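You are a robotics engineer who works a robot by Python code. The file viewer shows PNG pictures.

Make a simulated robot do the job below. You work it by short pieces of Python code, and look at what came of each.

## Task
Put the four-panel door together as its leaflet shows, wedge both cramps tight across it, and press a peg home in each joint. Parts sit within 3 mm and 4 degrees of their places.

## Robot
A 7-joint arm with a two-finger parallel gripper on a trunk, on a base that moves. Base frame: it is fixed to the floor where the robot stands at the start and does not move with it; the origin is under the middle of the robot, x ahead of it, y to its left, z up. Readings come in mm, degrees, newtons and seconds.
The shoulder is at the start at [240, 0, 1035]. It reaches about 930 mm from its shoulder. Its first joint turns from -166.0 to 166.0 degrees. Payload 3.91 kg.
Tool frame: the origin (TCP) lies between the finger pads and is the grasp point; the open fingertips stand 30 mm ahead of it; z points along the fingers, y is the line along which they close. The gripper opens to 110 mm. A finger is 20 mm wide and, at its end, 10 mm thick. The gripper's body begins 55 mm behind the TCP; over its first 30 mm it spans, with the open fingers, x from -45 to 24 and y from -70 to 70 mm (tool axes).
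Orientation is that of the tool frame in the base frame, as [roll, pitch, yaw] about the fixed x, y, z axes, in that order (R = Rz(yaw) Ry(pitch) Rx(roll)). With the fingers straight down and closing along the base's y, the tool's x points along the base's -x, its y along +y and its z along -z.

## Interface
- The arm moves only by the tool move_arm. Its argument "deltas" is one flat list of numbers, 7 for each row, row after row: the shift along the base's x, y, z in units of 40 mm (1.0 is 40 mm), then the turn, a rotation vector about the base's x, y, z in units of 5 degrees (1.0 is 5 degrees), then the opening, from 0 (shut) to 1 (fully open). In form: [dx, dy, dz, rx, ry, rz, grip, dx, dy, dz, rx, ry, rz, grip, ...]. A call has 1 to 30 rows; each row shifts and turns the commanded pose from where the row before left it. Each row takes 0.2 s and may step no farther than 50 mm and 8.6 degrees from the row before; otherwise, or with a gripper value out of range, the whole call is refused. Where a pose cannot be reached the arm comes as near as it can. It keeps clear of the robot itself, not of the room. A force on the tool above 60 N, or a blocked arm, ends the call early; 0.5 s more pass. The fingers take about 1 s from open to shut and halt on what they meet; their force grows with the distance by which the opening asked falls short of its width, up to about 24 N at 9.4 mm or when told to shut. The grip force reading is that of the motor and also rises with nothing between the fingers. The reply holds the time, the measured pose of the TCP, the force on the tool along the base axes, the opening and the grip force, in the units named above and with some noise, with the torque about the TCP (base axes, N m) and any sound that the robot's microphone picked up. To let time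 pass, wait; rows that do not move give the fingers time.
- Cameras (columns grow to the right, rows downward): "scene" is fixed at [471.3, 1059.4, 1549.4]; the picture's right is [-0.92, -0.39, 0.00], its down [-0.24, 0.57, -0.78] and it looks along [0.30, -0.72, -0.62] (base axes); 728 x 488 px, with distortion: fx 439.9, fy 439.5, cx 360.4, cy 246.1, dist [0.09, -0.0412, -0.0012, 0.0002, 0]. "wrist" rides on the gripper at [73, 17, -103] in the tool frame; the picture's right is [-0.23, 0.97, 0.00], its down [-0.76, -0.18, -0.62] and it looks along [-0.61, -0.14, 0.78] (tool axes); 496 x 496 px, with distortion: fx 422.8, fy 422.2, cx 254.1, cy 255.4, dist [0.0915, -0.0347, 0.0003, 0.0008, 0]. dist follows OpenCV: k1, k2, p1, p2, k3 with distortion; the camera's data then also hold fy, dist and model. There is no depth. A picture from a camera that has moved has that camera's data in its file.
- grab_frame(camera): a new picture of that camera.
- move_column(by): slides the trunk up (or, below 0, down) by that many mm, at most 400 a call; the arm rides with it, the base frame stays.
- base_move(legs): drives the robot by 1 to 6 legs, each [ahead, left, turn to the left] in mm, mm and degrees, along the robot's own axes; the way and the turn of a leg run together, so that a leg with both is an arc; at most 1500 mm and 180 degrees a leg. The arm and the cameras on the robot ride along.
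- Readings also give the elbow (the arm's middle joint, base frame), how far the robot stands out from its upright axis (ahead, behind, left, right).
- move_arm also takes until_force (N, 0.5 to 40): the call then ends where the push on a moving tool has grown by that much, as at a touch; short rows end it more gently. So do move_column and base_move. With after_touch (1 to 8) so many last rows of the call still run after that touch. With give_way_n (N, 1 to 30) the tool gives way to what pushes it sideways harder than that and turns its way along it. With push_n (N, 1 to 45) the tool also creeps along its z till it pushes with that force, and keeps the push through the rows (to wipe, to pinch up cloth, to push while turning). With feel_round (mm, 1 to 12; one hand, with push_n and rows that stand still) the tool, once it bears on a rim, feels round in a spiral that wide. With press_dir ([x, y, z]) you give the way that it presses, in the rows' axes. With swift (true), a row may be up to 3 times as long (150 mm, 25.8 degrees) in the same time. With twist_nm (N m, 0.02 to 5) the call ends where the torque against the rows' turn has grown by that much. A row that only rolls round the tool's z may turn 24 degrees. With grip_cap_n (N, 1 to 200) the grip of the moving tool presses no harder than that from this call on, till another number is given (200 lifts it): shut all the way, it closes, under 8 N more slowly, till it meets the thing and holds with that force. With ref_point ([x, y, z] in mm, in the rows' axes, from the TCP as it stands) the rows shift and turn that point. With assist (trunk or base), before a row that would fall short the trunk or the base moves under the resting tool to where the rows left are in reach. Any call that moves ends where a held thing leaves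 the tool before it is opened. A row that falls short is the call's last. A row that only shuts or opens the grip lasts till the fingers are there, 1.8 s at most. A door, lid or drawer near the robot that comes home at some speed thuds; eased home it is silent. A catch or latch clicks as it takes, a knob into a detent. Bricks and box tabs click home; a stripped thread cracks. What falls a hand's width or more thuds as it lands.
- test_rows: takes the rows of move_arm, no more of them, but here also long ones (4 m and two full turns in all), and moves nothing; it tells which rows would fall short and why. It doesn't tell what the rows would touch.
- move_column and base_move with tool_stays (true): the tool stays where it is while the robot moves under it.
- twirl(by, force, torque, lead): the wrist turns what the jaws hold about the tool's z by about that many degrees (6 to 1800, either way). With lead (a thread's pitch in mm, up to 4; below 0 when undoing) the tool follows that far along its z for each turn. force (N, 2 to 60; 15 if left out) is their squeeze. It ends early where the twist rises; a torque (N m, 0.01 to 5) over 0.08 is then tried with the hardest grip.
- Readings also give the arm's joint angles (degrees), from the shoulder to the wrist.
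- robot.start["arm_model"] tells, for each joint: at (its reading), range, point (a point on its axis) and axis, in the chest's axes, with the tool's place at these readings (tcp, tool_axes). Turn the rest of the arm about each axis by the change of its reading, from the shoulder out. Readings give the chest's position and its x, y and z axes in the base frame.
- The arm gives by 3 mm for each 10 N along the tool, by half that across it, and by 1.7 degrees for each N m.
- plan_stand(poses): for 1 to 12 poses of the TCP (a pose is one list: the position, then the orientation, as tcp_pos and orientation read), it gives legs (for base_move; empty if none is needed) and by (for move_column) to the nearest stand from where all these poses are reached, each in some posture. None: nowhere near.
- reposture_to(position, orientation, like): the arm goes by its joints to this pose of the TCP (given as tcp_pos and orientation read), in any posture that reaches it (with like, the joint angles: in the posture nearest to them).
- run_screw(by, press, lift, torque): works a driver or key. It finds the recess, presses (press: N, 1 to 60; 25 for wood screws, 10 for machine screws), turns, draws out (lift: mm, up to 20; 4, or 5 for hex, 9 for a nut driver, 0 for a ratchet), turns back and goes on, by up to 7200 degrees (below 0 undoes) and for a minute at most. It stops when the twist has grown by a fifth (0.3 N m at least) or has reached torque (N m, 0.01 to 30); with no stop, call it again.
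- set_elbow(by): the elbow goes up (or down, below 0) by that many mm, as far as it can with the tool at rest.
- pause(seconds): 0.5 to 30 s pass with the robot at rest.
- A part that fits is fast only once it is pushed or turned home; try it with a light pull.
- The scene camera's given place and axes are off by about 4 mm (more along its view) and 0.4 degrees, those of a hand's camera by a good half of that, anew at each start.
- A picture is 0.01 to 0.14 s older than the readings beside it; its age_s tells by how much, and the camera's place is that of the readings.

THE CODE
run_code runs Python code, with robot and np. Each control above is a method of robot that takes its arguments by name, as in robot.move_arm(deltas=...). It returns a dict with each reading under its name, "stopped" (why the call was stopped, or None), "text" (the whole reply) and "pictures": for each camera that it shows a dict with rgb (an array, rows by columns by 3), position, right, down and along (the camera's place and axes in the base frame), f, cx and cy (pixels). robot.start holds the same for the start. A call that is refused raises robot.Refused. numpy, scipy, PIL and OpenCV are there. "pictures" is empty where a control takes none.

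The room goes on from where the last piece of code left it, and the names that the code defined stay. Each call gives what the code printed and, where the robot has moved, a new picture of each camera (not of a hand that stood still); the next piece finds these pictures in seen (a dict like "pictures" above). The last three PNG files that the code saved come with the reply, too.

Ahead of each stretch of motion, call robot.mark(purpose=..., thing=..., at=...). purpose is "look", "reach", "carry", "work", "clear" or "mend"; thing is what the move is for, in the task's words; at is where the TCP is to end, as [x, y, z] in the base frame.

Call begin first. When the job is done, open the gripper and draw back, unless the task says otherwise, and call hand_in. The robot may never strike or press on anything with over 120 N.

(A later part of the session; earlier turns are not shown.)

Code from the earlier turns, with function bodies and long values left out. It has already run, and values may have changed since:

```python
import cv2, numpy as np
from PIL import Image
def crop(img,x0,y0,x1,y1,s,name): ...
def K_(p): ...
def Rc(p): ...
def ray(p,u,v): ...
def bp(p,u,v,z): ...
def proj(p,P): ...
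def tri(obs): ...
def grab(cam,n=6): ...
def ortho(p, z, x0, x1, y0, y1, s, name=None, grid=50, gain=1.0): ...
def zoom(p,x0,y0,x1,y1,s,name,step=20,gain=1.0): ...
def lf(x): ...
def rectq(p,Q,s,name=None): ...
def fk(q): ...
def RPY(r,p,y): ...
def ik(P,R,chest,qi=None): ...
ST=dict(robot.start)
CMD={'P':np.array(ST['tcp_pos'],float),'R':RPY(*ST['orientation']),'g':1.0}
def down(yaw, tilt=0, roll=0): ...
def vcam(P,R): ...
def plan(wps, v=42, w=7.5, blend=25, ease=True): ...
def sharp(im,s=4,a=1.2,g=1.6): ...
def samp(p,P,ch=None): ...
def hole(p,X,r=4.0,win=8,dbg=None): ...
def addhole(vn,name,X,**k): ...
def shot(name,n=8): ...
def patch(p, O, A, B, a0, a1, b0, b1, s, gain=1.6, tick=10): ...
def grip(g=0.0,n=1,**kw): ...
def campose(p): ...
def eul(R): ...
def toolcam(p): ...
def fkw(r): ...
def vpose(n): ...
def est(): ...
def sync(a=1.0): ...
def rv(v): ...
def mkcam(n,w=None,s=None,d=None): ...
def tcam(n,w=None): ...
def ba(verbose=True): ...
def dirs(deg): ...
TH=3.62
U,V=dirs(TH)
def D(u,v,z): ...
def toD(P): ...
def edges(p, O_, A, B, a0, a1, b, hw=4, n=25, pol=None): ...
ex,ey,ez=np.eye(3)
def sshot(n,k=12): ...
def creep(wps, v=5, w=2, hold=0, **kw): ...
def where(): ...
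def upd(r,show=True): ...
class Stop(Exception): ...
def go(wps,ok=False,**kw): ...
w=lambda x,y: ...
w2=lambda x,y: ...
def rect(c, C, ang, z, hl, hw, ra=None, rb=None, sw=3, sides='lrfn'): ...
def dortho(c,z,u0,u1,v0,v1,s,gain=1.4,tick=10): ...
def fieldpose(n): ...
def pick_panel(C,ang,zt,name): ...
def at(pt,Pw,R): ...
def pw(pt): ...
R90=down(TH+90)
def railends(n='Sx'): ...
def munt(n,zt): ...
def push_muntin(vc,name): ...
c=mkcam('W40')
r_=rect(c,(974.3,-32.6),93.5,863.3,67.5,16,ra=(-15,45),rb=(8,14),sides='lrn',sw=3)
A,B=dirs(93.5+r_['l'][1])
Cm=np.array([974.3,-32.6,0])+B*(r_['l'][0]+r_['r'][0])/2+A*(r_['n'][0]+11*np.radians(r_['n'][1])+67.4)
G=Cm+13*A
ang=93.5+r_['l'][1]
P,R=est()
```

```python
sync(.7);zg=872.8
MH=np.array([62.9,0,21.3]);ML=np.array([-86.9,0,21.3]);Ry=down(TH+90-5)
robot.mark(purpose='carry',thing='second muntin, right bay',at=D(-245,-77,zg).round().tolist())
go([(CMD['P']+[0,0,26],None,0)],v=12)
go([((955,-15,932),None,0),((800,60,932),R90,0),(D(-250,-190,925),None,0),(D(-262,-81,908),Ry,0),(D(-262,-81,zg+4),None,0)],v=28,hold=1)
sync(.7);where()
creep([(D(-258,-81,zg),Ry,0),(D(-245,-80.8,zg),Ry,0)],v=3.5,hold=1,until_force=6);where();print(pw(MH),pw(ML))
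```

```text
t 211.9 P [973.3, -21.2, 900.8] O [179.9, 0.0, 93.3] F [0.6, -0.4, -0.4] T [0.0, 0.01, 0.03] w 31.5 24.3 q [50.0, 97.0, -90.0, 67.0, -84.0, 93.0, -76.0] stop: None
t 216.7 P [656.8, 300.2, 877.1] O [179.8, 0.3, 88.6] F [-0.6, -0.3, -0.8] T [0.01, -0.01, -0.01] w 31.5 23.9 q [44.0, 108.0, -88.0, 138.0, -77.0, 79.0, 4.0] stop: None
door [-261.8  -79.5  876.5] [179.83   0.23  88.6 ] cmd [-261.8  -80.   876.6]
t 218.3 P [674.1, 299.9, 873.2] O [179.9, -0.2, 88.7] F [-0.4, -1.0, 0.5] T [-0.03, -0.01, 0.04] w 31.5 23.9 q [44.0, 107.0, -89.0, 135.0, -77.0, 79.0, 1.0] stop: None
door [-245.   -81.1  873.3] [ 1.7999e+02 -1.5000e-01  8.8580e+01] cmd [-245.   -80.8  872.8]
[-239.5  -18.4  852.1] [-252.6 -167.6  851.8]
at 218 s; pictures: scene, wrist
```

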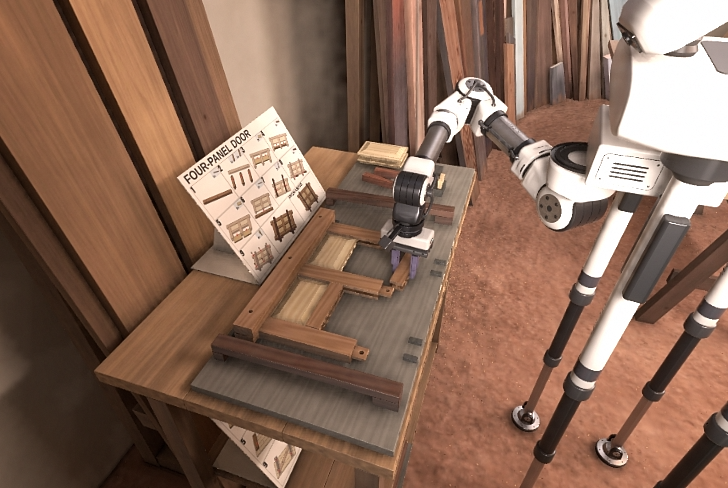

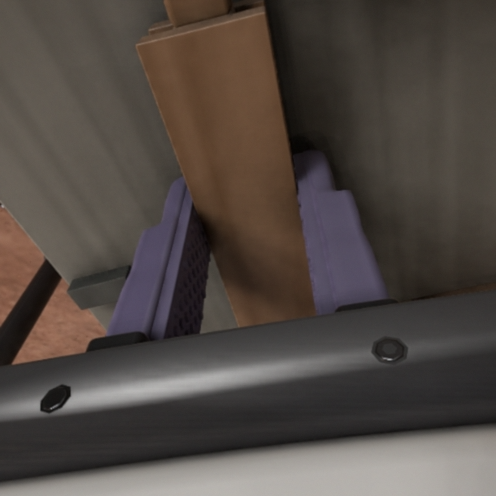

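```python
creep([(D(-244.5,-75.6,zg),Ry,0)],v=2,hold=1);print(pw(MH),pw(ML));railends()
creep([(D(-236,-76.2,zg),R90,0)],v=2.5,w=1.3,hold=1,until_force=6);where();print(pw(MH),pw(ML));railends();
```

```text
t 219.2 P [674.4, 303.7, 871.9] O [179.9, -0.2, 88.7] F [0.4, 0.3, 0.8] T [-0.02, -0.03, 0.01] w 31.5 24.1 q [43.0, 107.0, -89.0, 135.0, -77.0, 78.0, 2.0] stop: None
[-238.6  -14.1  851.4] [-251.7 -163.4  851. ]
rail ends [[-227.6, 178.7], [-227.7, -0.9], [-227.3, -182.5]]
t 220.6 P [681.8, 305.1, 872.9] O [179.9, -0.2, 93.7] F [-0.8, -0.3, 2.5] T [0.0, -0.03, 0.04] w 31.5 24.2 q [43.0, 106.0, -89.0, 133.0, -78.0, 79.0, -4.0] stop: None
door [-236.5  -76.2  873.2] [179.95  -0.21  93.66] cmd [-236.   -76.2  872.8]
[-236.5  -13.2  852.1] [-236.4 -163.   851.6]
rail ends [[-227.6, 178.7], [-227.8, -0.5], [-229.7, -182.9]]
at 221 s; pictures: scene, wrist
```

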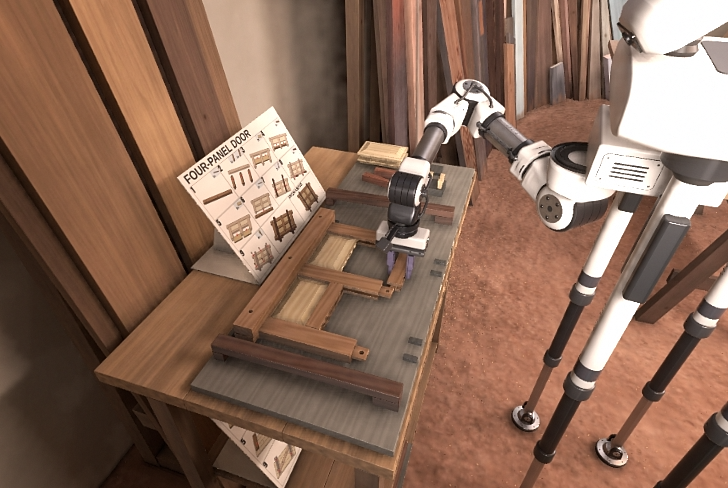

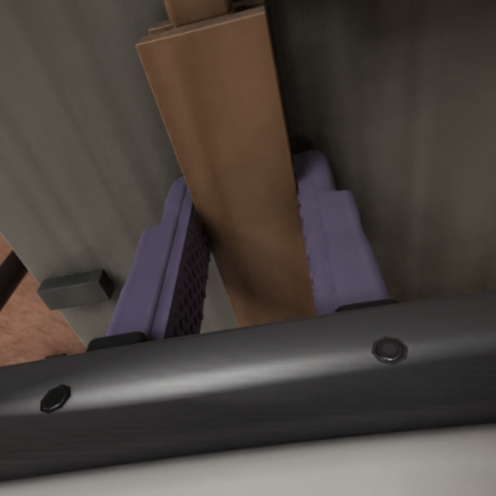

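```python
robot.mark(purpose='work',thing='second muntin into the grooves',at=D(-138,-77,873).round().tolist())
creep([(D(-234.5,-79.3,zg+.2),R90,0),(D(-234.2,-79.3,zg+.2),R90,0),(D(-231,-77.5,zg+.2),R90,0),(D(-205,-77.5,zg+.2),R90,0)],v=3,until_force=7);where()
if ST['stopped']: raise Stop('force')
creep([(D(-195,-77.3,zg+.5),None,0),(D(-139,-76.7,zg+.5),None,0)],v=5,until_force=9);where()
```

```text
t 223.8 P [712.8, 305.4, 872.9] O [179.9, -0.1, 93.5] F [0.7, 0.0, -1.0] T [-0.01, 0.02, -0.02] w 31.5 23.9 q [42.0, 106.0, -90.0, 128.0, -78.0, 80.0, -9.0] stop: None
door [-205.7  -78.2  873.1] [ 1.7996e+02 -1.3000e-01  9.3520e+01] cmd [-205.   -77.5  873. ]
t 227.3 P [779.1, 309.3, 873.6] O [180.0, -0.1, 93.5] F [-0.8, -0.9, -3.4] T [0.05, 0.01, -0.01] w 31.5 23.7 q [38.0, 105.0, -92.0, 116.0, -78.0, 82.0, -17.0] stop: None
door [-139.4  -77.9  873.8] [-1.7997e+02 -8.0000e-02  9.3510e+01] cmd [-139.   -76.7  873.3]
at 227 s; pictures: scene, wrist
```

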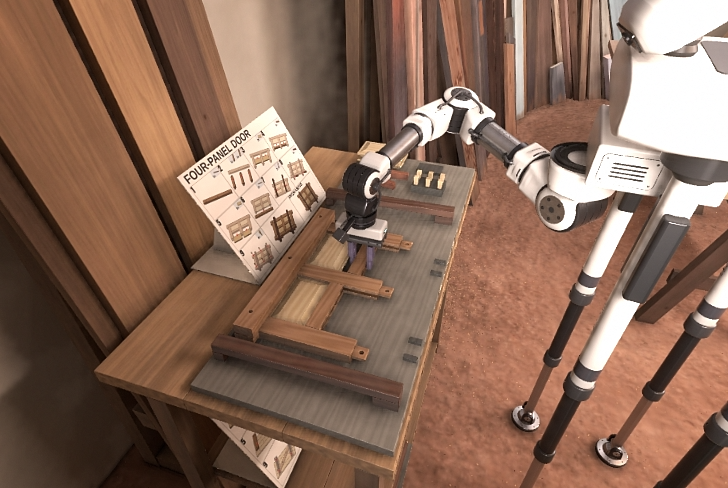

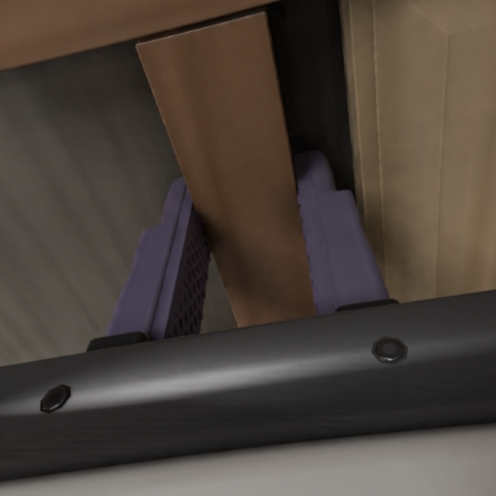

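```python
push_muntin(-89,'W42');railends();
```

```text
t 228.1 P [779.5, 309.6, 873.7] O [179.9, -0.2, 93.5] F [-0.4, 0.1, 0.1] T [0.02, 0.02, 0.0] w 40.2 0.0 q [38.0, 105.0, -92.0, 116.0, -78.0, 81.0, -17.0] stop: None
    ['mean force: [-0.61, -0.32, -0.97]']
t 230.4 P [727.1, 295.6, 877.2] O [179.9, -0.1, 93.5] F [0.5, -0.4, -0.9] T [0.04, 0.0, -0.01] w 40.2 0.2 q [43.0, 106.0, -90.0, 126.0, -77.0, 80.0, -12.0] stop: None
door [-191.9  -88.5  877.1] [ 1.7996e+02 -1.1000e-01  9.3480e+01] cmd [-191.5  -88.7  876.7]
t 232.5 P [758.2, 296.6, 874.5] O [180.0, -0.1, 93.5] F [-0.4, -0.4, -0.2] T [-0.02, -0.01, 0.01] w 40.2 0.1 q [41.0, 105.0, -92.0, 121.0, -78.0, 81.0, -16.0] stop: None
door [-161.2  -89.7  874.8] [-1.7996e+02 -1.2000e-01  9.3490e+01] cmd [-161.   -89.   875.5]
rear [-1.3141e+02 -5.0000e-02  5.0000e-02] front [-9.938e+01 -1.000e-02  1.000e-02]
rail ends [[-227.6, 178.7], [-227.3, 0.8], [-229.1, -178.5]]
at 232 s; pictures: scene, wrist, a.png
```

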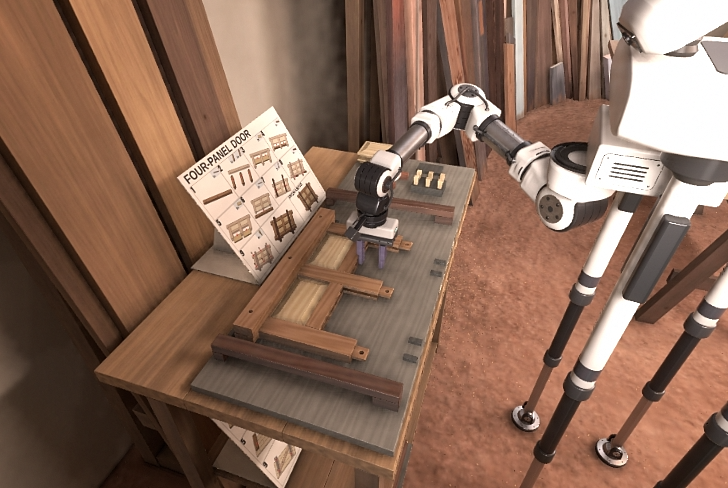

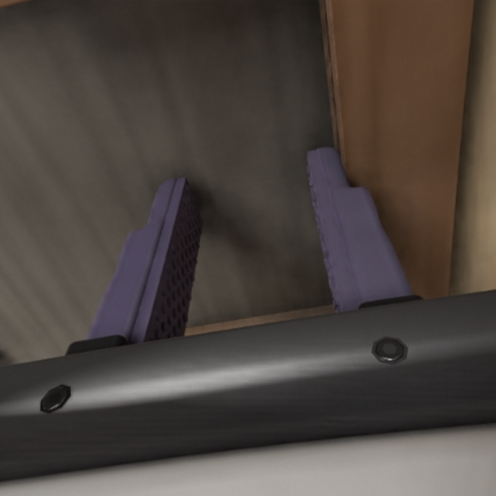

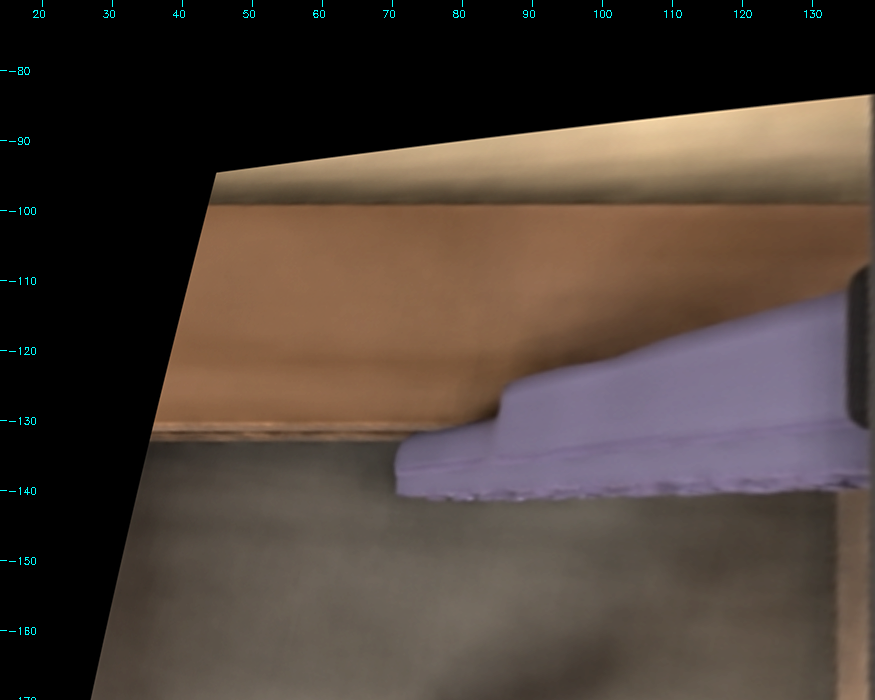

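```python
creep([(D(-159.9,-89,875.5),None,None)],v=2)
robot.mark(purpose='reach',thing='third panel',at=[912,-209,905])
go([(D(-166,-89,888),None,None),(D(-155,-110,950),None,None),((870,-100,985),down(30),.9),((918,-208,985),down(3.5),1)],v=46,w=8,hold=1)
shot('W43');c3=mkcam('W43');railends()
for z in(883,885,887): print(z,rect(c3,(912,-209),3.4,z,75.3,47.3,ra=(-5,30),rb=(-30,30),sides='lrn',sw=5))
ortho(c3,885,800,990,-280,-130,5,'a.png',gain=1.1,grid=20);
```

```text
t 232.8 P [758.9, 295.6, 875.1] O [180.0, -0.2, 93.5] F [0.9, 0.1, 0.8] T [0.04, -0.01, 0.01] w 40.2 0.1 q [41.0, 105.0, -92.0, 120.0, -78.0, 81.0, -16.0] stop: None
t 236.6 P [917.8, -209.5, 986.4] O [-179.8, 0.1, 3.8] F [-0.1, 0.4, 0.5] T [-0.02, 0.01, 0.03] w 110.1 0.0 q [59.0, 107.0, -95.0, 50.0, -74.0, 97.0, -13.0] stop: None
rail ends [[-227.6, 178.7], [-227.4, 0.7], [-228.8, -178.3]]
883 {'l': [45.6, 0.0, 0.0], 'r': [-50.22, 0.07, 0.01], 'n': [-74.76, -0.07, 0.04]}
885 {'l': [44.97, 0.08, 0.01], 'r': [-49.9, 0.05, 0.01], 'n': [-73.25, -0.08, 0.04]}
887 {'l': [44.3, 0.21, 0.02], 'r': [-49.56, 0.08, 0.05], 'n': [-71.75, -0.1, 0.04]}
at 237 s; pictures: scene, wrist, a.png
```

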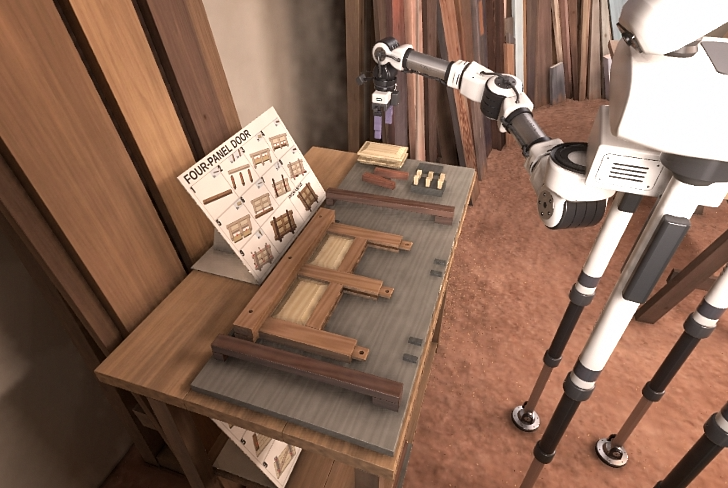

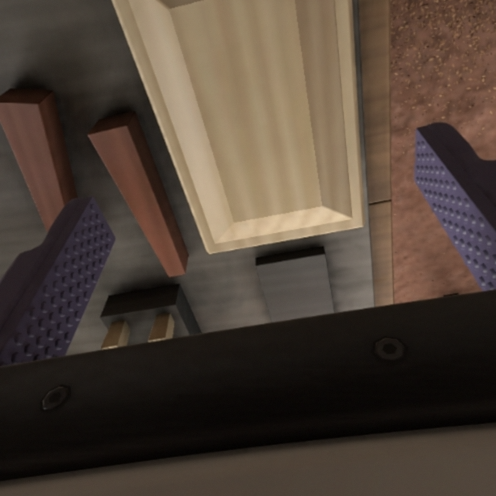

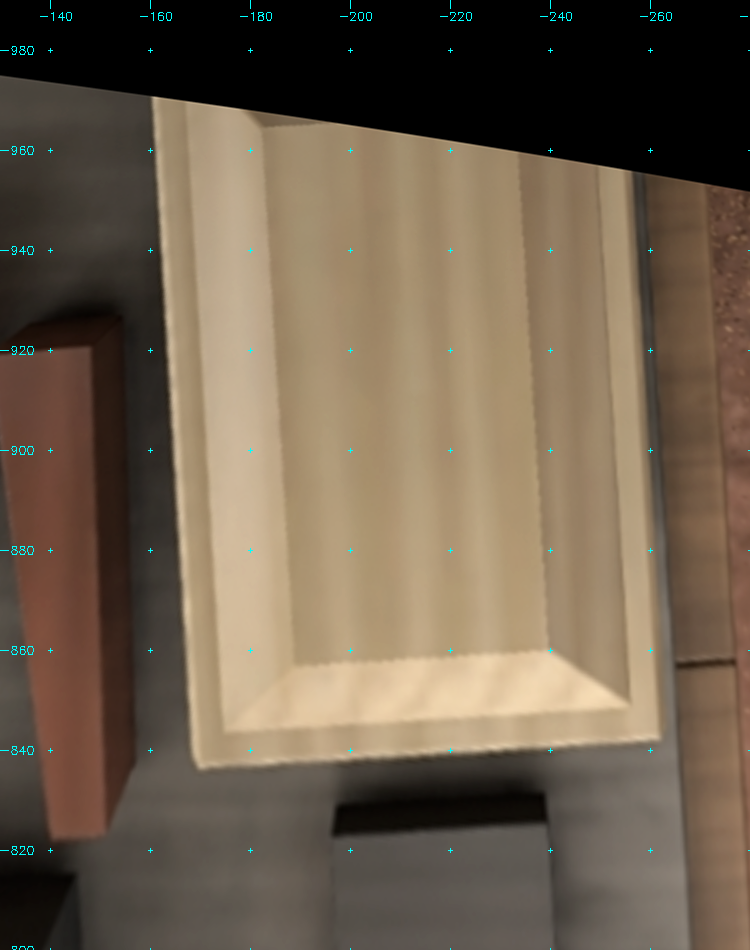

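```python
def pick_panel(C,ang,zt,name):
    sync(.7)
    go([((C[0],C[1],zt+55),down(ang),1),((C[0],C[1],zt+26),None,1)],v=30)
    sync(.6)
    creep([((C[0],C[1],zt+18.6),down(ang),1)],v=3.8,until_force=5)
    if ST['stopped']: raise Stop('touch')
    grip(0,n=2);P,R=est();print(P.round(1),eul(R))
    sync(.6);go([(CMD['P']+[0,0,30],None,0)],v=13)
    shot(name);(w1,w2),f=fieldpose(name)
    dz=118.9*(1-50.65/((w1+w2)/2));fx=73.5-(73.5-f[0])*(118.9-dz)/118.9
    print(w1,w2,f,'deeper by',round(dz,2),'centre x',round(fx-52.35,2))
    return fx-52.35,23.5-dz
cx,cz=pick_panel((914.4,-211.3),3.47,885.3,'W44')
Image.fromarray(dortho(mkcam('W38'),847.5,-340,-290,80,170,10,gain=2)).save('a.png')
```

```text
t 237.9 P [914.1, -210.6, 911.0] O [179.7, 0.0, 3.4] F [0.1, 0.2, -0.1] T [0.06, -0.03, -0.01] w 110.1 0.0 q [62.0, 102.0, -97.0, 58.0, -77.0, 90.0, -9.0] stop: None
t 238.7 P [915.7, -209.3, 903.3] O [179.7, -0.1, 3.4] F [-0.4, -0.1, -0.1] T [0.02, 0.01, -0.01] w 110.1 0.1 q [62.0, 101.0, -97.0, 58.0, -77.0, 90.0, -9.0] stop: None
t 239.9 P [915.7, -209.2, 903.1] O [-179.9, 0.0, 3.4] F [0.6, -1.3, -0.1] T [-0.01, 0.0, 0.01] w 94.4 23.9 q [62.0, 101.0, -97.0, 57.0, -77.0, 90.0, -9.0] stop: None
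    ['mean force: [-0.31, 0.04, 0.0]']
[ 914.2 -209.3  902.6] [-1.7983e+02  6.0000e-02  3.4300e+00]
t 241.4 P [915.3, -210.3, 932.0] O [-179.9, 0.1, 3.4] F [-0.6, 0.8, -2.5] T [-0.01, -0.03, -0.01] w 94.4 23.8 q [62.0, 103.0, -96.0, 55.0, -76.0, 93.0, -10.0] stop: None
51.94 51.94 [50.89, 0.07, 0.01] deeper by 2.95 centre x -0.9
at 241 s; pictures: scene, wrist, a.png
```

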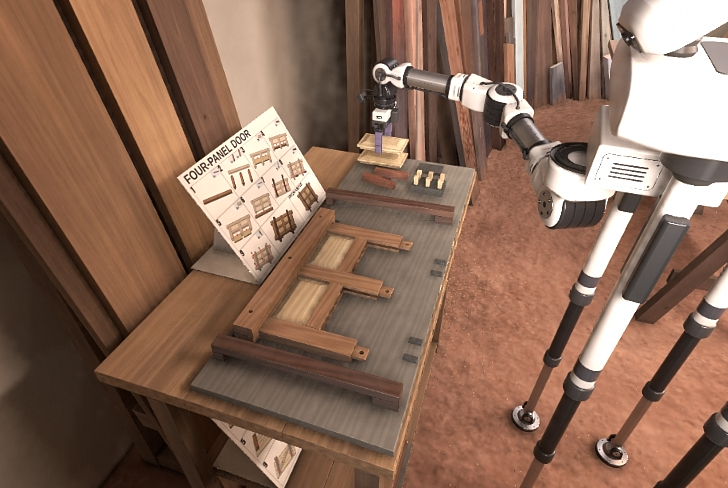

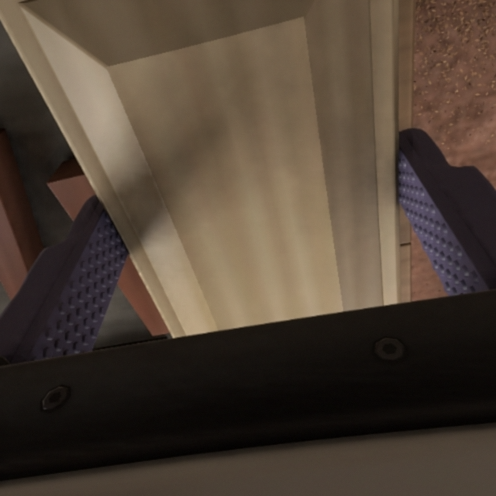

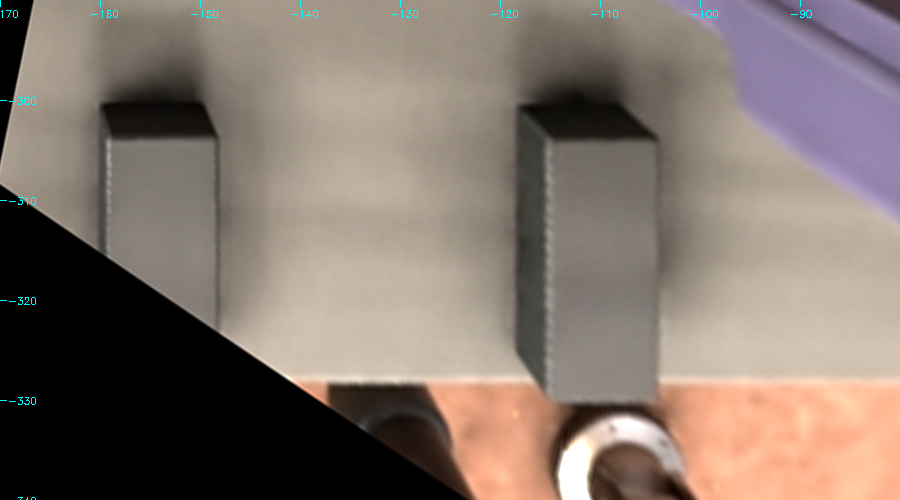

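```python
PL=np.array([cx-75.3,0,cz]);PH=np.array([cx+75.3,0,cz]);Rt=rv(3.5*U)@R90
sync(.7)
robot.mark(purpose='carry',thing='third panel, right bay',at=D(-262,-88,872).round().tolist())
go([((900,-185,945),None,0),((800,-40,942),down(40),0),(D(-230,-200,935),R90,0),(at(PL,D(-264,-162,895),Rt),Rt,0),(at(PL,D(-264,-162,866),Rt),Rt,0)],v=28,w=7,hold=1)
sync(.7);print(pw(PL),pw(PH))
creep([(at(PL,D(-263.3,-162,852.8),Rt),Rt,0)],v=3.5,until_force=4);print(pw(PL),pw(PH))
```

```text
t 246.5 P [657.5, 293.6, 891.8] O [179.9, -3.6, 93.9] F [0.2, -0.2, -1.5] T [-0.02, 0.0, 0.0] w 94.4 23.6 q [49.0, 108.0, -85.0, 138.0, -74.0, 77.0, -5.0] stop: None
[-261.4 -161.4  866.3] [-262.   -11.1  875.7]
t 247.8 P [656.2, 292.1, 878.4] O [179.9, -3.6, 93.9] F [0.2, 0.2, -1.8] T [0.02, 0.01, -0.04] w 94.4 23.5 q [48.0, 107.0, -87.0, 139.0, -76.0, 76.0, -4.0] stop: None
[-262.  -162.8  853.3] [-262.6  -12.5  862.8]
at 248 s; pictures: scene, wrist
```

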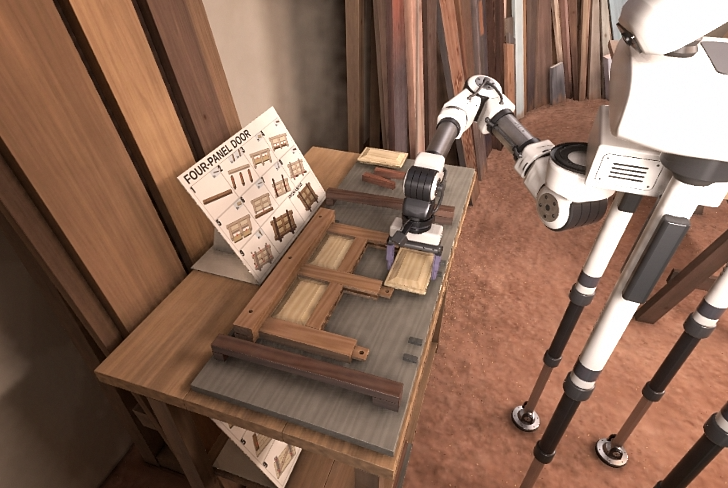

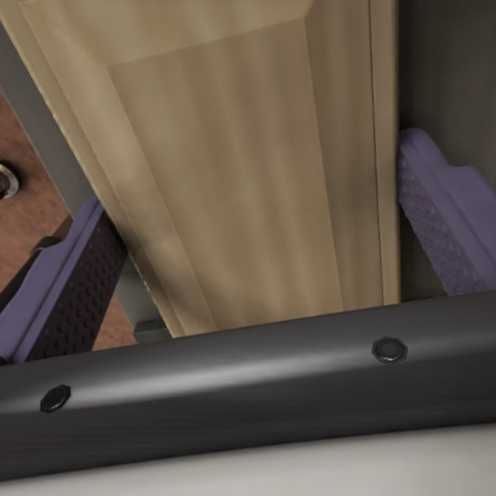

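```python
R2=rv(2.4*U)@R90
creep([(at(PL,D(-263.3,-164.2,852.2),R2),R2,0),(at(PL,D(-263.3,-164.2,851.3),R90),R90,0)],v=2.5,w=.8,until_force=4);print(pw(PL),pw(PH))
if ST['stopped']: raise Stop('force')
z=pw(PL)[2];c_=toD(CMD['P'])
creep([(D(c_[0],c_[1],c_[2]-(z-850.8)-.5),R90,0)],v=2,hold=2);where();print(pw(PL),pw(PH))
```

```text
t 249.3 P [655.9, 291.0, 871.9] O [179.9, -0.3, 93.6] F [-0.6, -0.2, -1.1] T [-0.01, 0.0, 0.01] w 94.4 23.9 q [46.0, 108.0, -89.0, 138.0, -77.0, 77.0, -2.0] stop: None
[-263.2 -164.9  851.2] [-262.9  -14.3  851.8]
t 250.0 P [656.1, 290.7, 871.4] O [179.9, -0.2, 93.6] F [0.0, -0.1, -1.1] T [-0.08, 0.02, -0.02] w 94.4 23.4 q [46.0, 108.0, -89.0, 138.0, -77.0, 77.0, -3.0] stop: None
    ['mean force: [0.15, 0.3, 0.0]']
door [-262.9  -89.2  871.3] [-1.7998e+02 -1.2000e-01  9.3540e+01] cmd [-263.3  -88.   870.9]
[-263.  -165.3  850.6] [-262.8  -14.7  850.9]
at 250 s; pictures: scene, wrist
```

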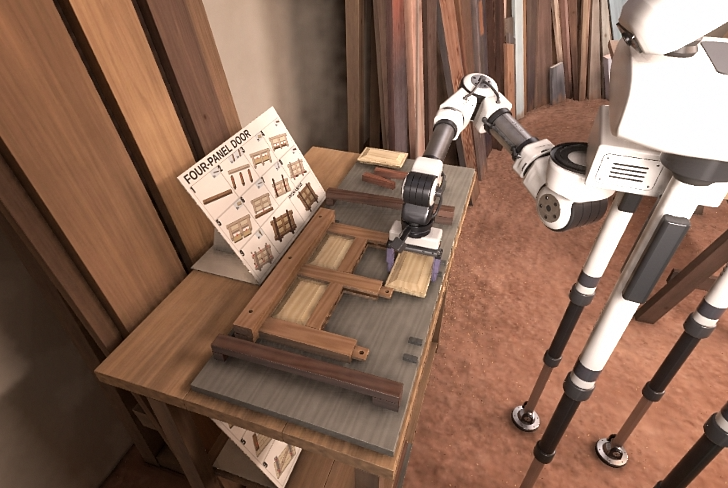

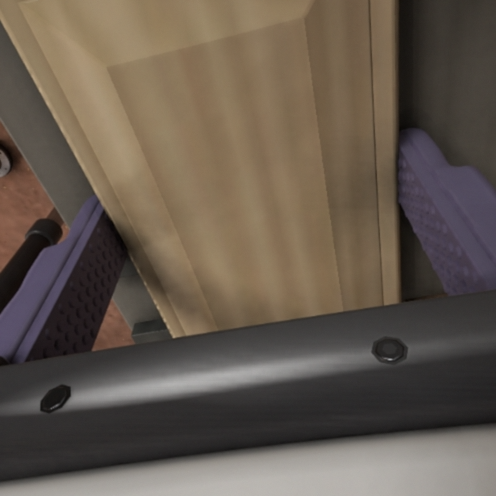

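```python
robot.mark(purpose='work',thing='third panel into the grooves',at=D(-229,-89,874).round().tolist())
creep([(D(-260,-87.4,870.8),R90,0),(D(-240,-87.4,870.9),R90,0)],v=2.5,until_force=8);where()
if ST['stopped']: raise Stop('force')
creep([(D(-230,-87.3,871.3),None,0),(D(-197,-87.2,871.3),None,0)],v=5,until_force=9);where()
if ST['stopped']: raise Stop('force')
def push_panel(vc,ufin,name):
    sync(.7);u,v,z=toD(CMD['P']);grip(.95)
    go([(D(u,v,903),None,.95),(D(u-27,vc,908),down(TH+60),.85),(D(u-65,vc,906),down(TH+8),.62),(D(u-67,vc,898),down(TH),.62),(D(u-67,vc,875.5),None,.62)],v=24,w=8)
    sync(.6);where()
    creep([(D(ufin,vc,874.5),down(TH),None)],v=4,until_force=8);where()
    shot(name);c=mkcam(name)
    Image.fromarray(dortho(c,853.5,-275,-160,vc-90,vc+90,6,gain=1.5)).save('a.png')
    print(edges(c,D(0,vc,853.5),V,U,-25,25,ufin+10.5))
push_panel(-89,-229.6,'W45')
```

```text
t 252.6 P [677.6, 293.9, 871.5] O [179.9, -0.2, 93.5] F [0.6, 0.2, 0.3] T [-0.12, -0.02, -0.04] w 94.4 23.5 q [45.0, 108.0, -90.0, 135.0, -77.0, 78.0, -5.0] stop: None
door [-241.1  -87.7  871.4] [-179.95   -0.19   93.49] cmd [-240.   -87.4  870.9]
t 255.0 P [720.4, 294.9, 871.0] O [179.9, -0.3, 93.6] F [0.6, 0.6, -1.5] T [-0.01, 0.01, 0.04] w 94.4 24.3 q [43.0, 107.0, -91.0, 127.0, -77.0, 78.0, -11.0] stop: None
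door [-198.4  -88.9  871.4] [-179.94   -0.23   93.54] cmd [-197.   -87.2  871.3]
t 255.8 P [720.5, 294.9, 871.0] O [179.9, -0.3, 93.6] F [0.9, 0.4, 0.6] T [0.0, 0.01, 0.01] w 104.5 0.1 q [43.0, 107.0, -91.0, 127.0, -77.0, 78.0, -11.0] stop: None
    ['mean force: [0.08, 0.04, 0.29]']
t 259.4 P [655.3, 289.7, 876.0] O [179.9, -0.1, 3.8] F [0.3, -0.1, -0.5] T [0.01, 0.03, 0.03] w 68.8 0.0 q [46.0, 106.0, -87.0, 139.0, -78.0, 80.0, 88.0] stop: None
door [-264.1  -89.9  875.7] [ 1.7993e+02 -1.3000e-01  3.7600e+00] cmd [-264.5  -89.5  875.6]
t 261.7 P [689.8, 292.5, 873.8] O [179.8, -0.1, 3.8] F [-0.3, 0.8, 0.5] T [0.03, 0.02, -0.02] w 68.8 0.2 q [44.0, 105.0, -89.0, 133.0, -78.0, 81.0, 83.0] stop: None
door [-229.7  -88.9  873.7] [ 1.7983e+02 -1.1000e-01  3.7900e+00] cmd [-229.6  -89.   874.5]
[-2.1917e+02 -1.9000e-01  3.0000e-02]
at 262 s; pictures: scene, wrist, a.png
```

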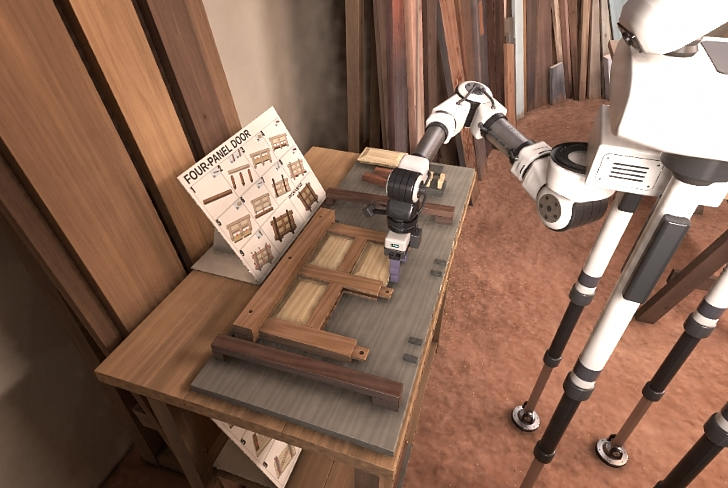

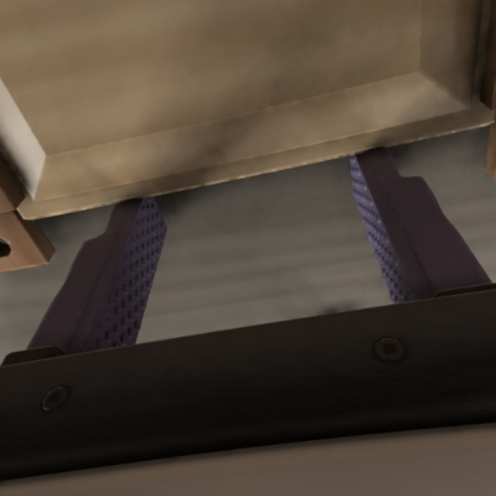

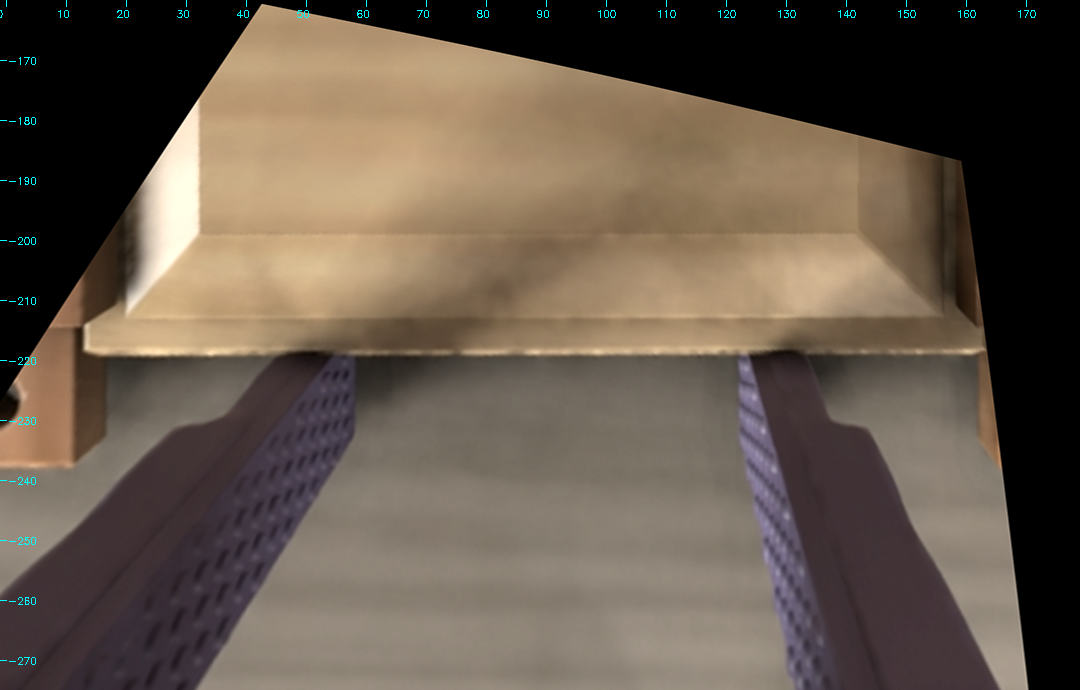

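```python
robot.mark(purpose='reach',thing='fourth panel',at=[914,-211,883])
sync(.7)
go([(D(-236,-89,886),None,.62),(D(-225,-110,945),None,.7),((860,-120,970),None,1),((918,-211,965),down(3.5),1)],v=46,hold=1)
shot('W46');c3=mkcam('W46');railends()
for z in(862,864,866): print(z,rect(c3,(914,-211),3.4,z,75.3,47.3,ra=(-5,30),rb=(-30,30),sides='lrn',sw=5))
ortho(c3,864,800,990,-280,-100,5,'a.png',gain=1.1,grid=20);
```

```text
t 265.3 P [919.0, -211.3, 966.8] O [180.0, 0.3, 3.4] F [-0.8, 0.3, -0.4] T [-0.03, 0.01, 0.02] w 108.5 0.0 q [60.0, 101.0, -86.0, 51.0, -84.0, 100.0, -11.0] stop: None
rail ends [[-227.6, 178.8], [-227.8, 2.0], [-227.8, -178.1]]
862 {'l': [47.64, 0.13, 0.03], 'r': [-47.73, -0.12, 0.04], 'n': [-75.27, -0.02, 0.04]}
864 {'l': [47.0, 0.06, 0.02], 'r': [-47.44, -0.1, 0.04], 'n': [-73.79, -0.04, 0.03]}
866 {'l': [46.39, 0.03, 0.01], 'r': [-47.15, -0.1, 0.04], 'n': [-72.29, -0.04, 0.02]}
at 265 s; pictures: scene, wrist, a.png
```

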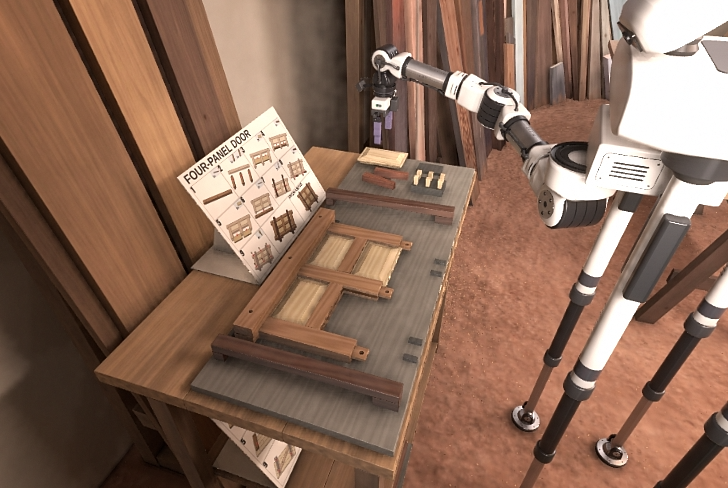

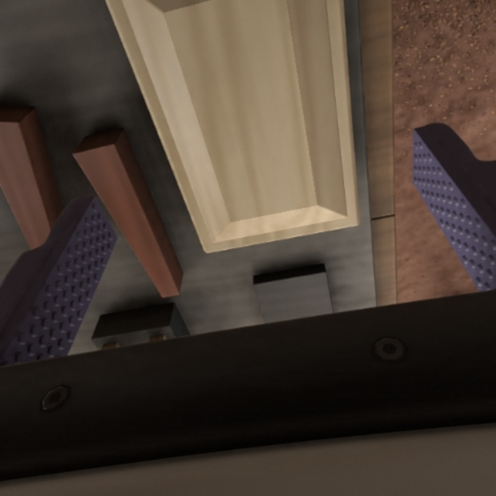

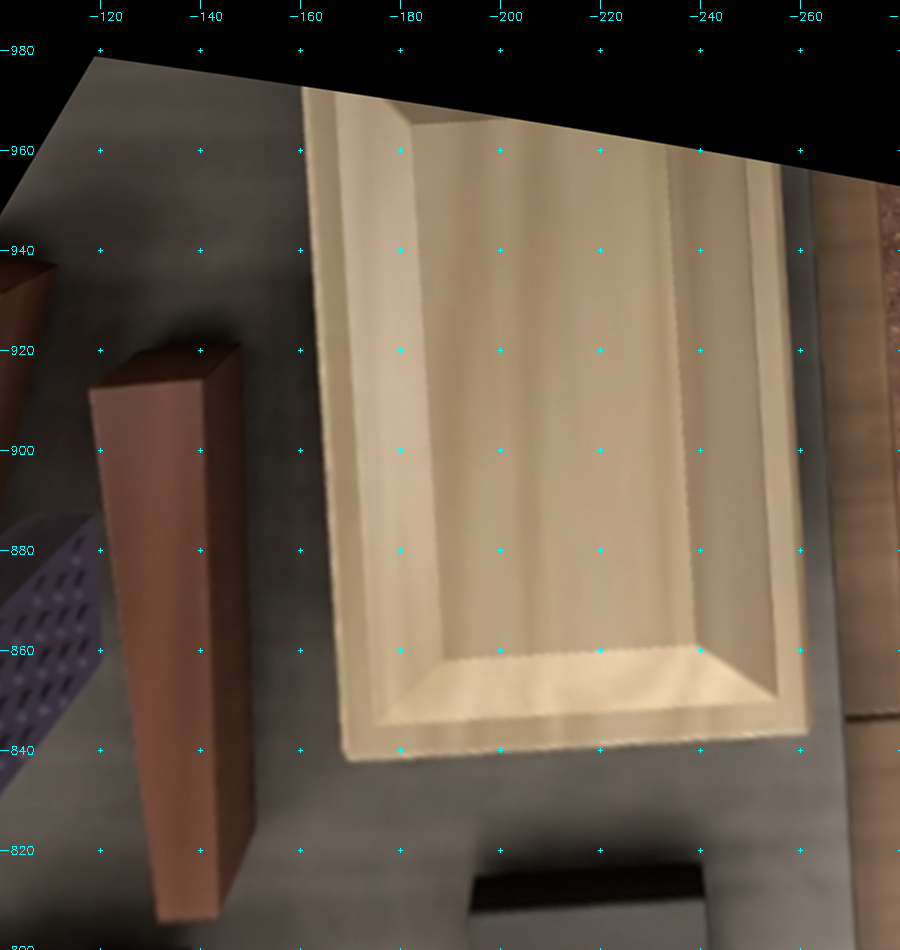

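```python
cx,cz=pick_panel((915.2,-211.3),3.4,863.5,'W47')
PL=np.array([cx-75.3,0,cz]);PH=np.array([cx+75.3,0,cz]);Rt=rv(4.5*U)@R90
sync(.7)
robot.mark(purpose='carry',thing='fourth panel, left bay',at=D(-262,89,872).round().tolist())
go([((908,-200,935),None,0),((895,-170,945),None,0),((800,-20,942),down(45),0),(D(-225,-120,930),R90,0),(at(PL,D(-260,5,898),Rt),Rt,0),(at(PL,D(-264,18.3,886),Rt),Rt,0),(at(PL,D(-264,18.3,866),Rt),Rt,0)],v=28,w=7,hold=1)
sync(.7);print(pw(PL),pw(PH))
creep([(at(PL,D(-263.3,18.3,853),Rt),Rt,0)],v=3.5,until_force=4);print(pw(PL),pw(PH))
```

```text
t 266.7 P [915.2, -210.5, 887.8] O [180.0, 0.3, 3.4] F [0.3, -0.3, -0.1] T [-0.01, -0.01, -0.03] w 108.5 0.0 q [62.0, 95.0, -88.0, 57.0, -87.0, 94.0, -8.0] stop: None
t 267.6 P [915.3, -211.1, 882.2] O [-179.9, -0.3, 3.3] F [0.3, -0.3, -0.4] T [0.01, 0.01, 0.02] w 108.5 0.0 q [63.0, 94.0, -88.0, 58.0, -87.0, 93.0, -8.0] stop: None
t 268.8 P [915.8, -211.2, 882.5] O [-179.9, -0.2, 3.3] F [-0.6, 0.7, 0.8] T [-0.01, 0.0, 0.01] w 94.6 24.4 q [63.0, 94.0, -88.0, 58.0, -87.0, 93.0, -8.0] stop: None
    ['mean force: [0.25, -0.11, -0.01]']
[ 914.9 -211.3  882.2] [-179.87   -0.22    3.34]
t 270.1 P [916.0, -210.6, 912.6] O [-179.9, -0.2, 3.3] F [0.2, -0.4, -1.2] T [0.05, 0.03, 0.02] w 94.6 23.6 q [62.0, 96.0, -87.0, 57.0, -86.0, 96.0, -9.0] stop: None
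51.42 51.3 [50.27, 0.12, 0.03] deeper by 1.64 centre x -1.76
t 277.0 P [645.3, 471.4, 893.9] O [-180.0, -4.3, 93.5] F [0.5, 0.3, -1.7] T [-0.01, 0.04, -0.01] w 94.6 23.7 q [15.0, 101.0, -86.0, 122.0, -80.0, 84.0, 13.0] stop: None
[-263.    16.7  866.1] [-262.6  166.9  877.4]
t 278.4 P [644.8, 472.9, 882.1] O [-180.0, -4.3, 93.5] F [0.1, -0.6, -1.7] T [0.03, 0.0, 0.02] w 94.6 24.4 q [14.0, 100.0, -87.0, 122.0, -81.0, 83.0, 13.0] stop: None
[-262.6   18.7  854.6] [-262.4  168.9  866.1]
at 278 s; pictures: scene, wrist
```

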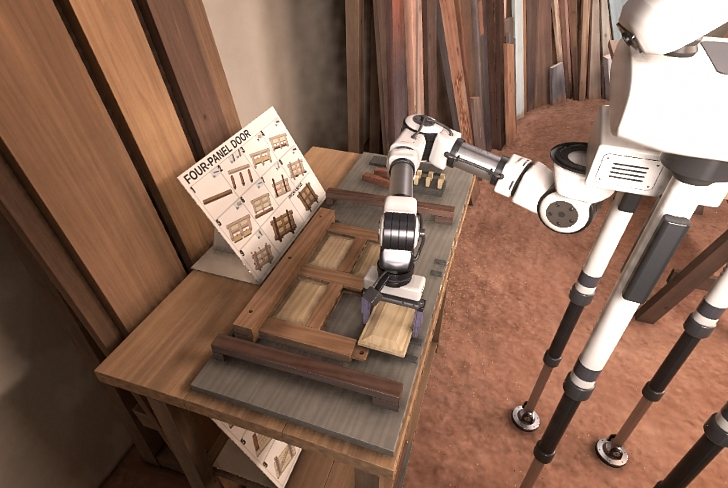

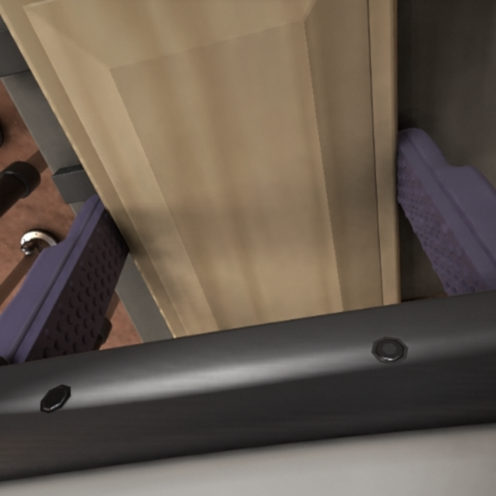

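```python
sync(.6);R2=rv(3.2*U)@R90
creep([(at(PL,D(-263.3,16.5,852.3),Rt),Rt,0),(at(PL,D(-263.3,13.4,852),R2),R2,0)],v=2.5,w=.8,hold=1,until_force=5);print(pw(PL),pw(PH))
if ST['stopped']: raise Stop('force')
dv=np.clip(13.4-pw(PL)[1],-1.5,1.5)*.7
creep([(at(PL,D(-263.3,13.4+dv,851.3),R90),R90,0)],v=2.5,w=.8,until_force=4);print(pw(PL),pw(PH))
if ST['stopped']: raise Stop('force')
z=pw(PL)[2];c_=toD(CMD['P'])
creep([(D(c_[0],c_[1],c_[2]-(z-850.8)-.6),R90,0)],v=2,hold=2);where();print(pw(PL),pw(PH))
```

```text
t 279.7 P [644.2, 469.2, 877.2] O [179.6, -3.3, 94.1] F [0.3, -0.7, -1.3] T [0.02, 0.0, -0.03] w 94.6 24.0 q [14.0, 100.0, -88.0, 122.0, -81.0, 83.0, 13.0] stop: None
[-262.5   14.4  850.7] [-263.5  164.8  859.3]
t 280.9 P [643.7, 468.3, 873.3] O [179.7, 0.0, 93.9] F [-0.2, 0.3, -0.9] T [-0.01, 0.01, 0.01] w 94.6 23.9 q [12.0, 101.0, -89.0, 120.0, -80.0, 85.0, 13.0] stop: None
[-263.4   12.1  851.8] [-264.   162.7  851.8]
t 281.6 P [645.2, 467.9, 872.9] O [180.0, -0.2, 93.9] F [0.7, 0.3, 3.1] T [-0.12, 0.18, 0.04] w 94.6 23.6 q [12.0, 101.0, -89.0, 120.0, -81.0, 85.0, 13.0] stop: None
    ['mean force: [0.4, -0.36, 1.31]']
door [-263.    88.8  872.7] [-179.99   -0.19   93.87] cmd [-263.3   89.8  871.6]
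[-262.6   11.8  850.6] [-263.3  162.4  851.1]
at 282 s; pictures: scene, wrist
```

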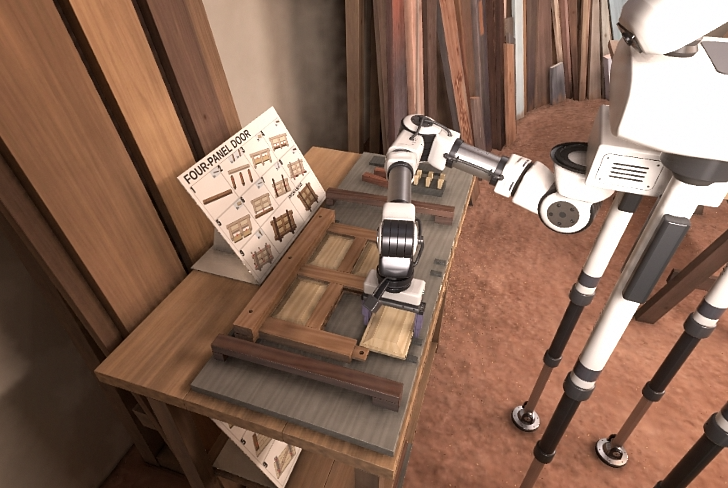

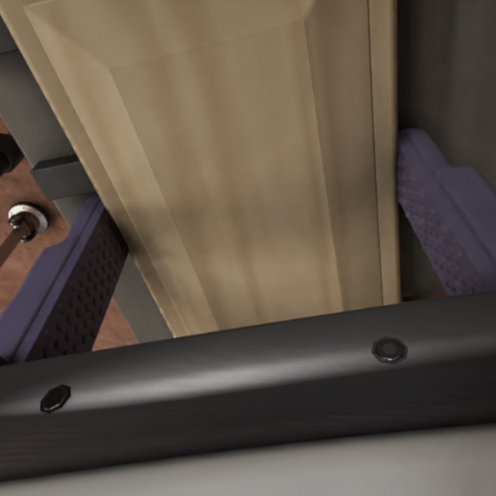

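```python
robot.mark(purpose='work',thing='fourth panel into the grooves',at=D(-229,89,874).round().tolist())
creep([(D(-260.5,91,871.8),R90,0),(D(-240,91,871.9),R90,0)],v=2.5,until_force=8);where()
if ST['stopped']: raise Stop('force')
creep([(D(-230,91.2,872.5),None,0),(D(-197,91.2,872.5),None,0)],v=5,until_force=9);where()
if ST['stopped']: raise Stop('force')
push_panel(89.5,-229.2,'W48')
```

```text
t 284.1 P [667.3, 472.2, 872.7] O [-179.9, -0.1, 93.9] F [-1.5, 0.8, 1.8] T [-0.03, 0.2, -0.03] w 94.6 24.2 q [13.0, 100.0, -90.0, 117.0, -81.0, 85.0, 10.0] stop: None
door [-240.2   91.3  872.5] [-1.7987e+02 -1.1000e-01  9.3900e+01] cmd [-240.    91.   871.9]
t 286.5 P [711.3, 475.1, 872.0] O [180.0, -0.2, 94.0] F [-0.1, -0.1, 0.2] T [0.01, 0.07, 0.02] w 94.6 24.3 q [13.0, 100.0, -90.0, 110.0, -81.0, 86.0, 3.0] stop: None
door [-196.1   91.2  871.9] [-179.96   -0.2    93.94] cmd [-197.    91.2  872.5]
t 287.3 P [711.3, 475.2, 872.0] O [180.0, -0.2, 94.0] F [0.2, 0.0, 0.0] T [-0.01, 0.0, -0.01] w 104.6 0.1 q [13.0, 100.0, -90.0, 110.0, -81.0, 86.0, 3.0] stop: None
    ['mean force: [-0.03, -0.46, 0.16]']
t 290.9 P [643.4, 467.8, 874.9] O [179.8, -0.1, 3.5] F [-0.1, -0.7, 0.0] T [0.0, 0.0, 0.03] w 68.5 0.1 q [12.0, 108.0, -94.0, 121.0, -76.0, 78.0, 102.0] stop: None
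door [-264.8   88.6  874.9] [ 1.7988e+02 -1.3000e-01  3.5300e+00] cmd [-264.3   88.9  875.1]
t 293.1 P [678.2, 469.4, 875.4] O [179.8, 0.0, 3.6] F [-1.1, 0.2, 0.0] T [0.03, 0.04, 0.02] w 68.5 0.2 q [13.0, 107.0, -94.0, 115.0, -76.0, 80.0, 97.0] stop: None
door [-229.8   88.9  875.5] [ 1.7984e+02 -3.0000e-02  3.5300e+00] cmd [-229.2   89.5  874.5]
[-2.1991e+02  1.9000e-01  5.0000e-02]
at 293 s; pictures: scene, wrist, a.png
```

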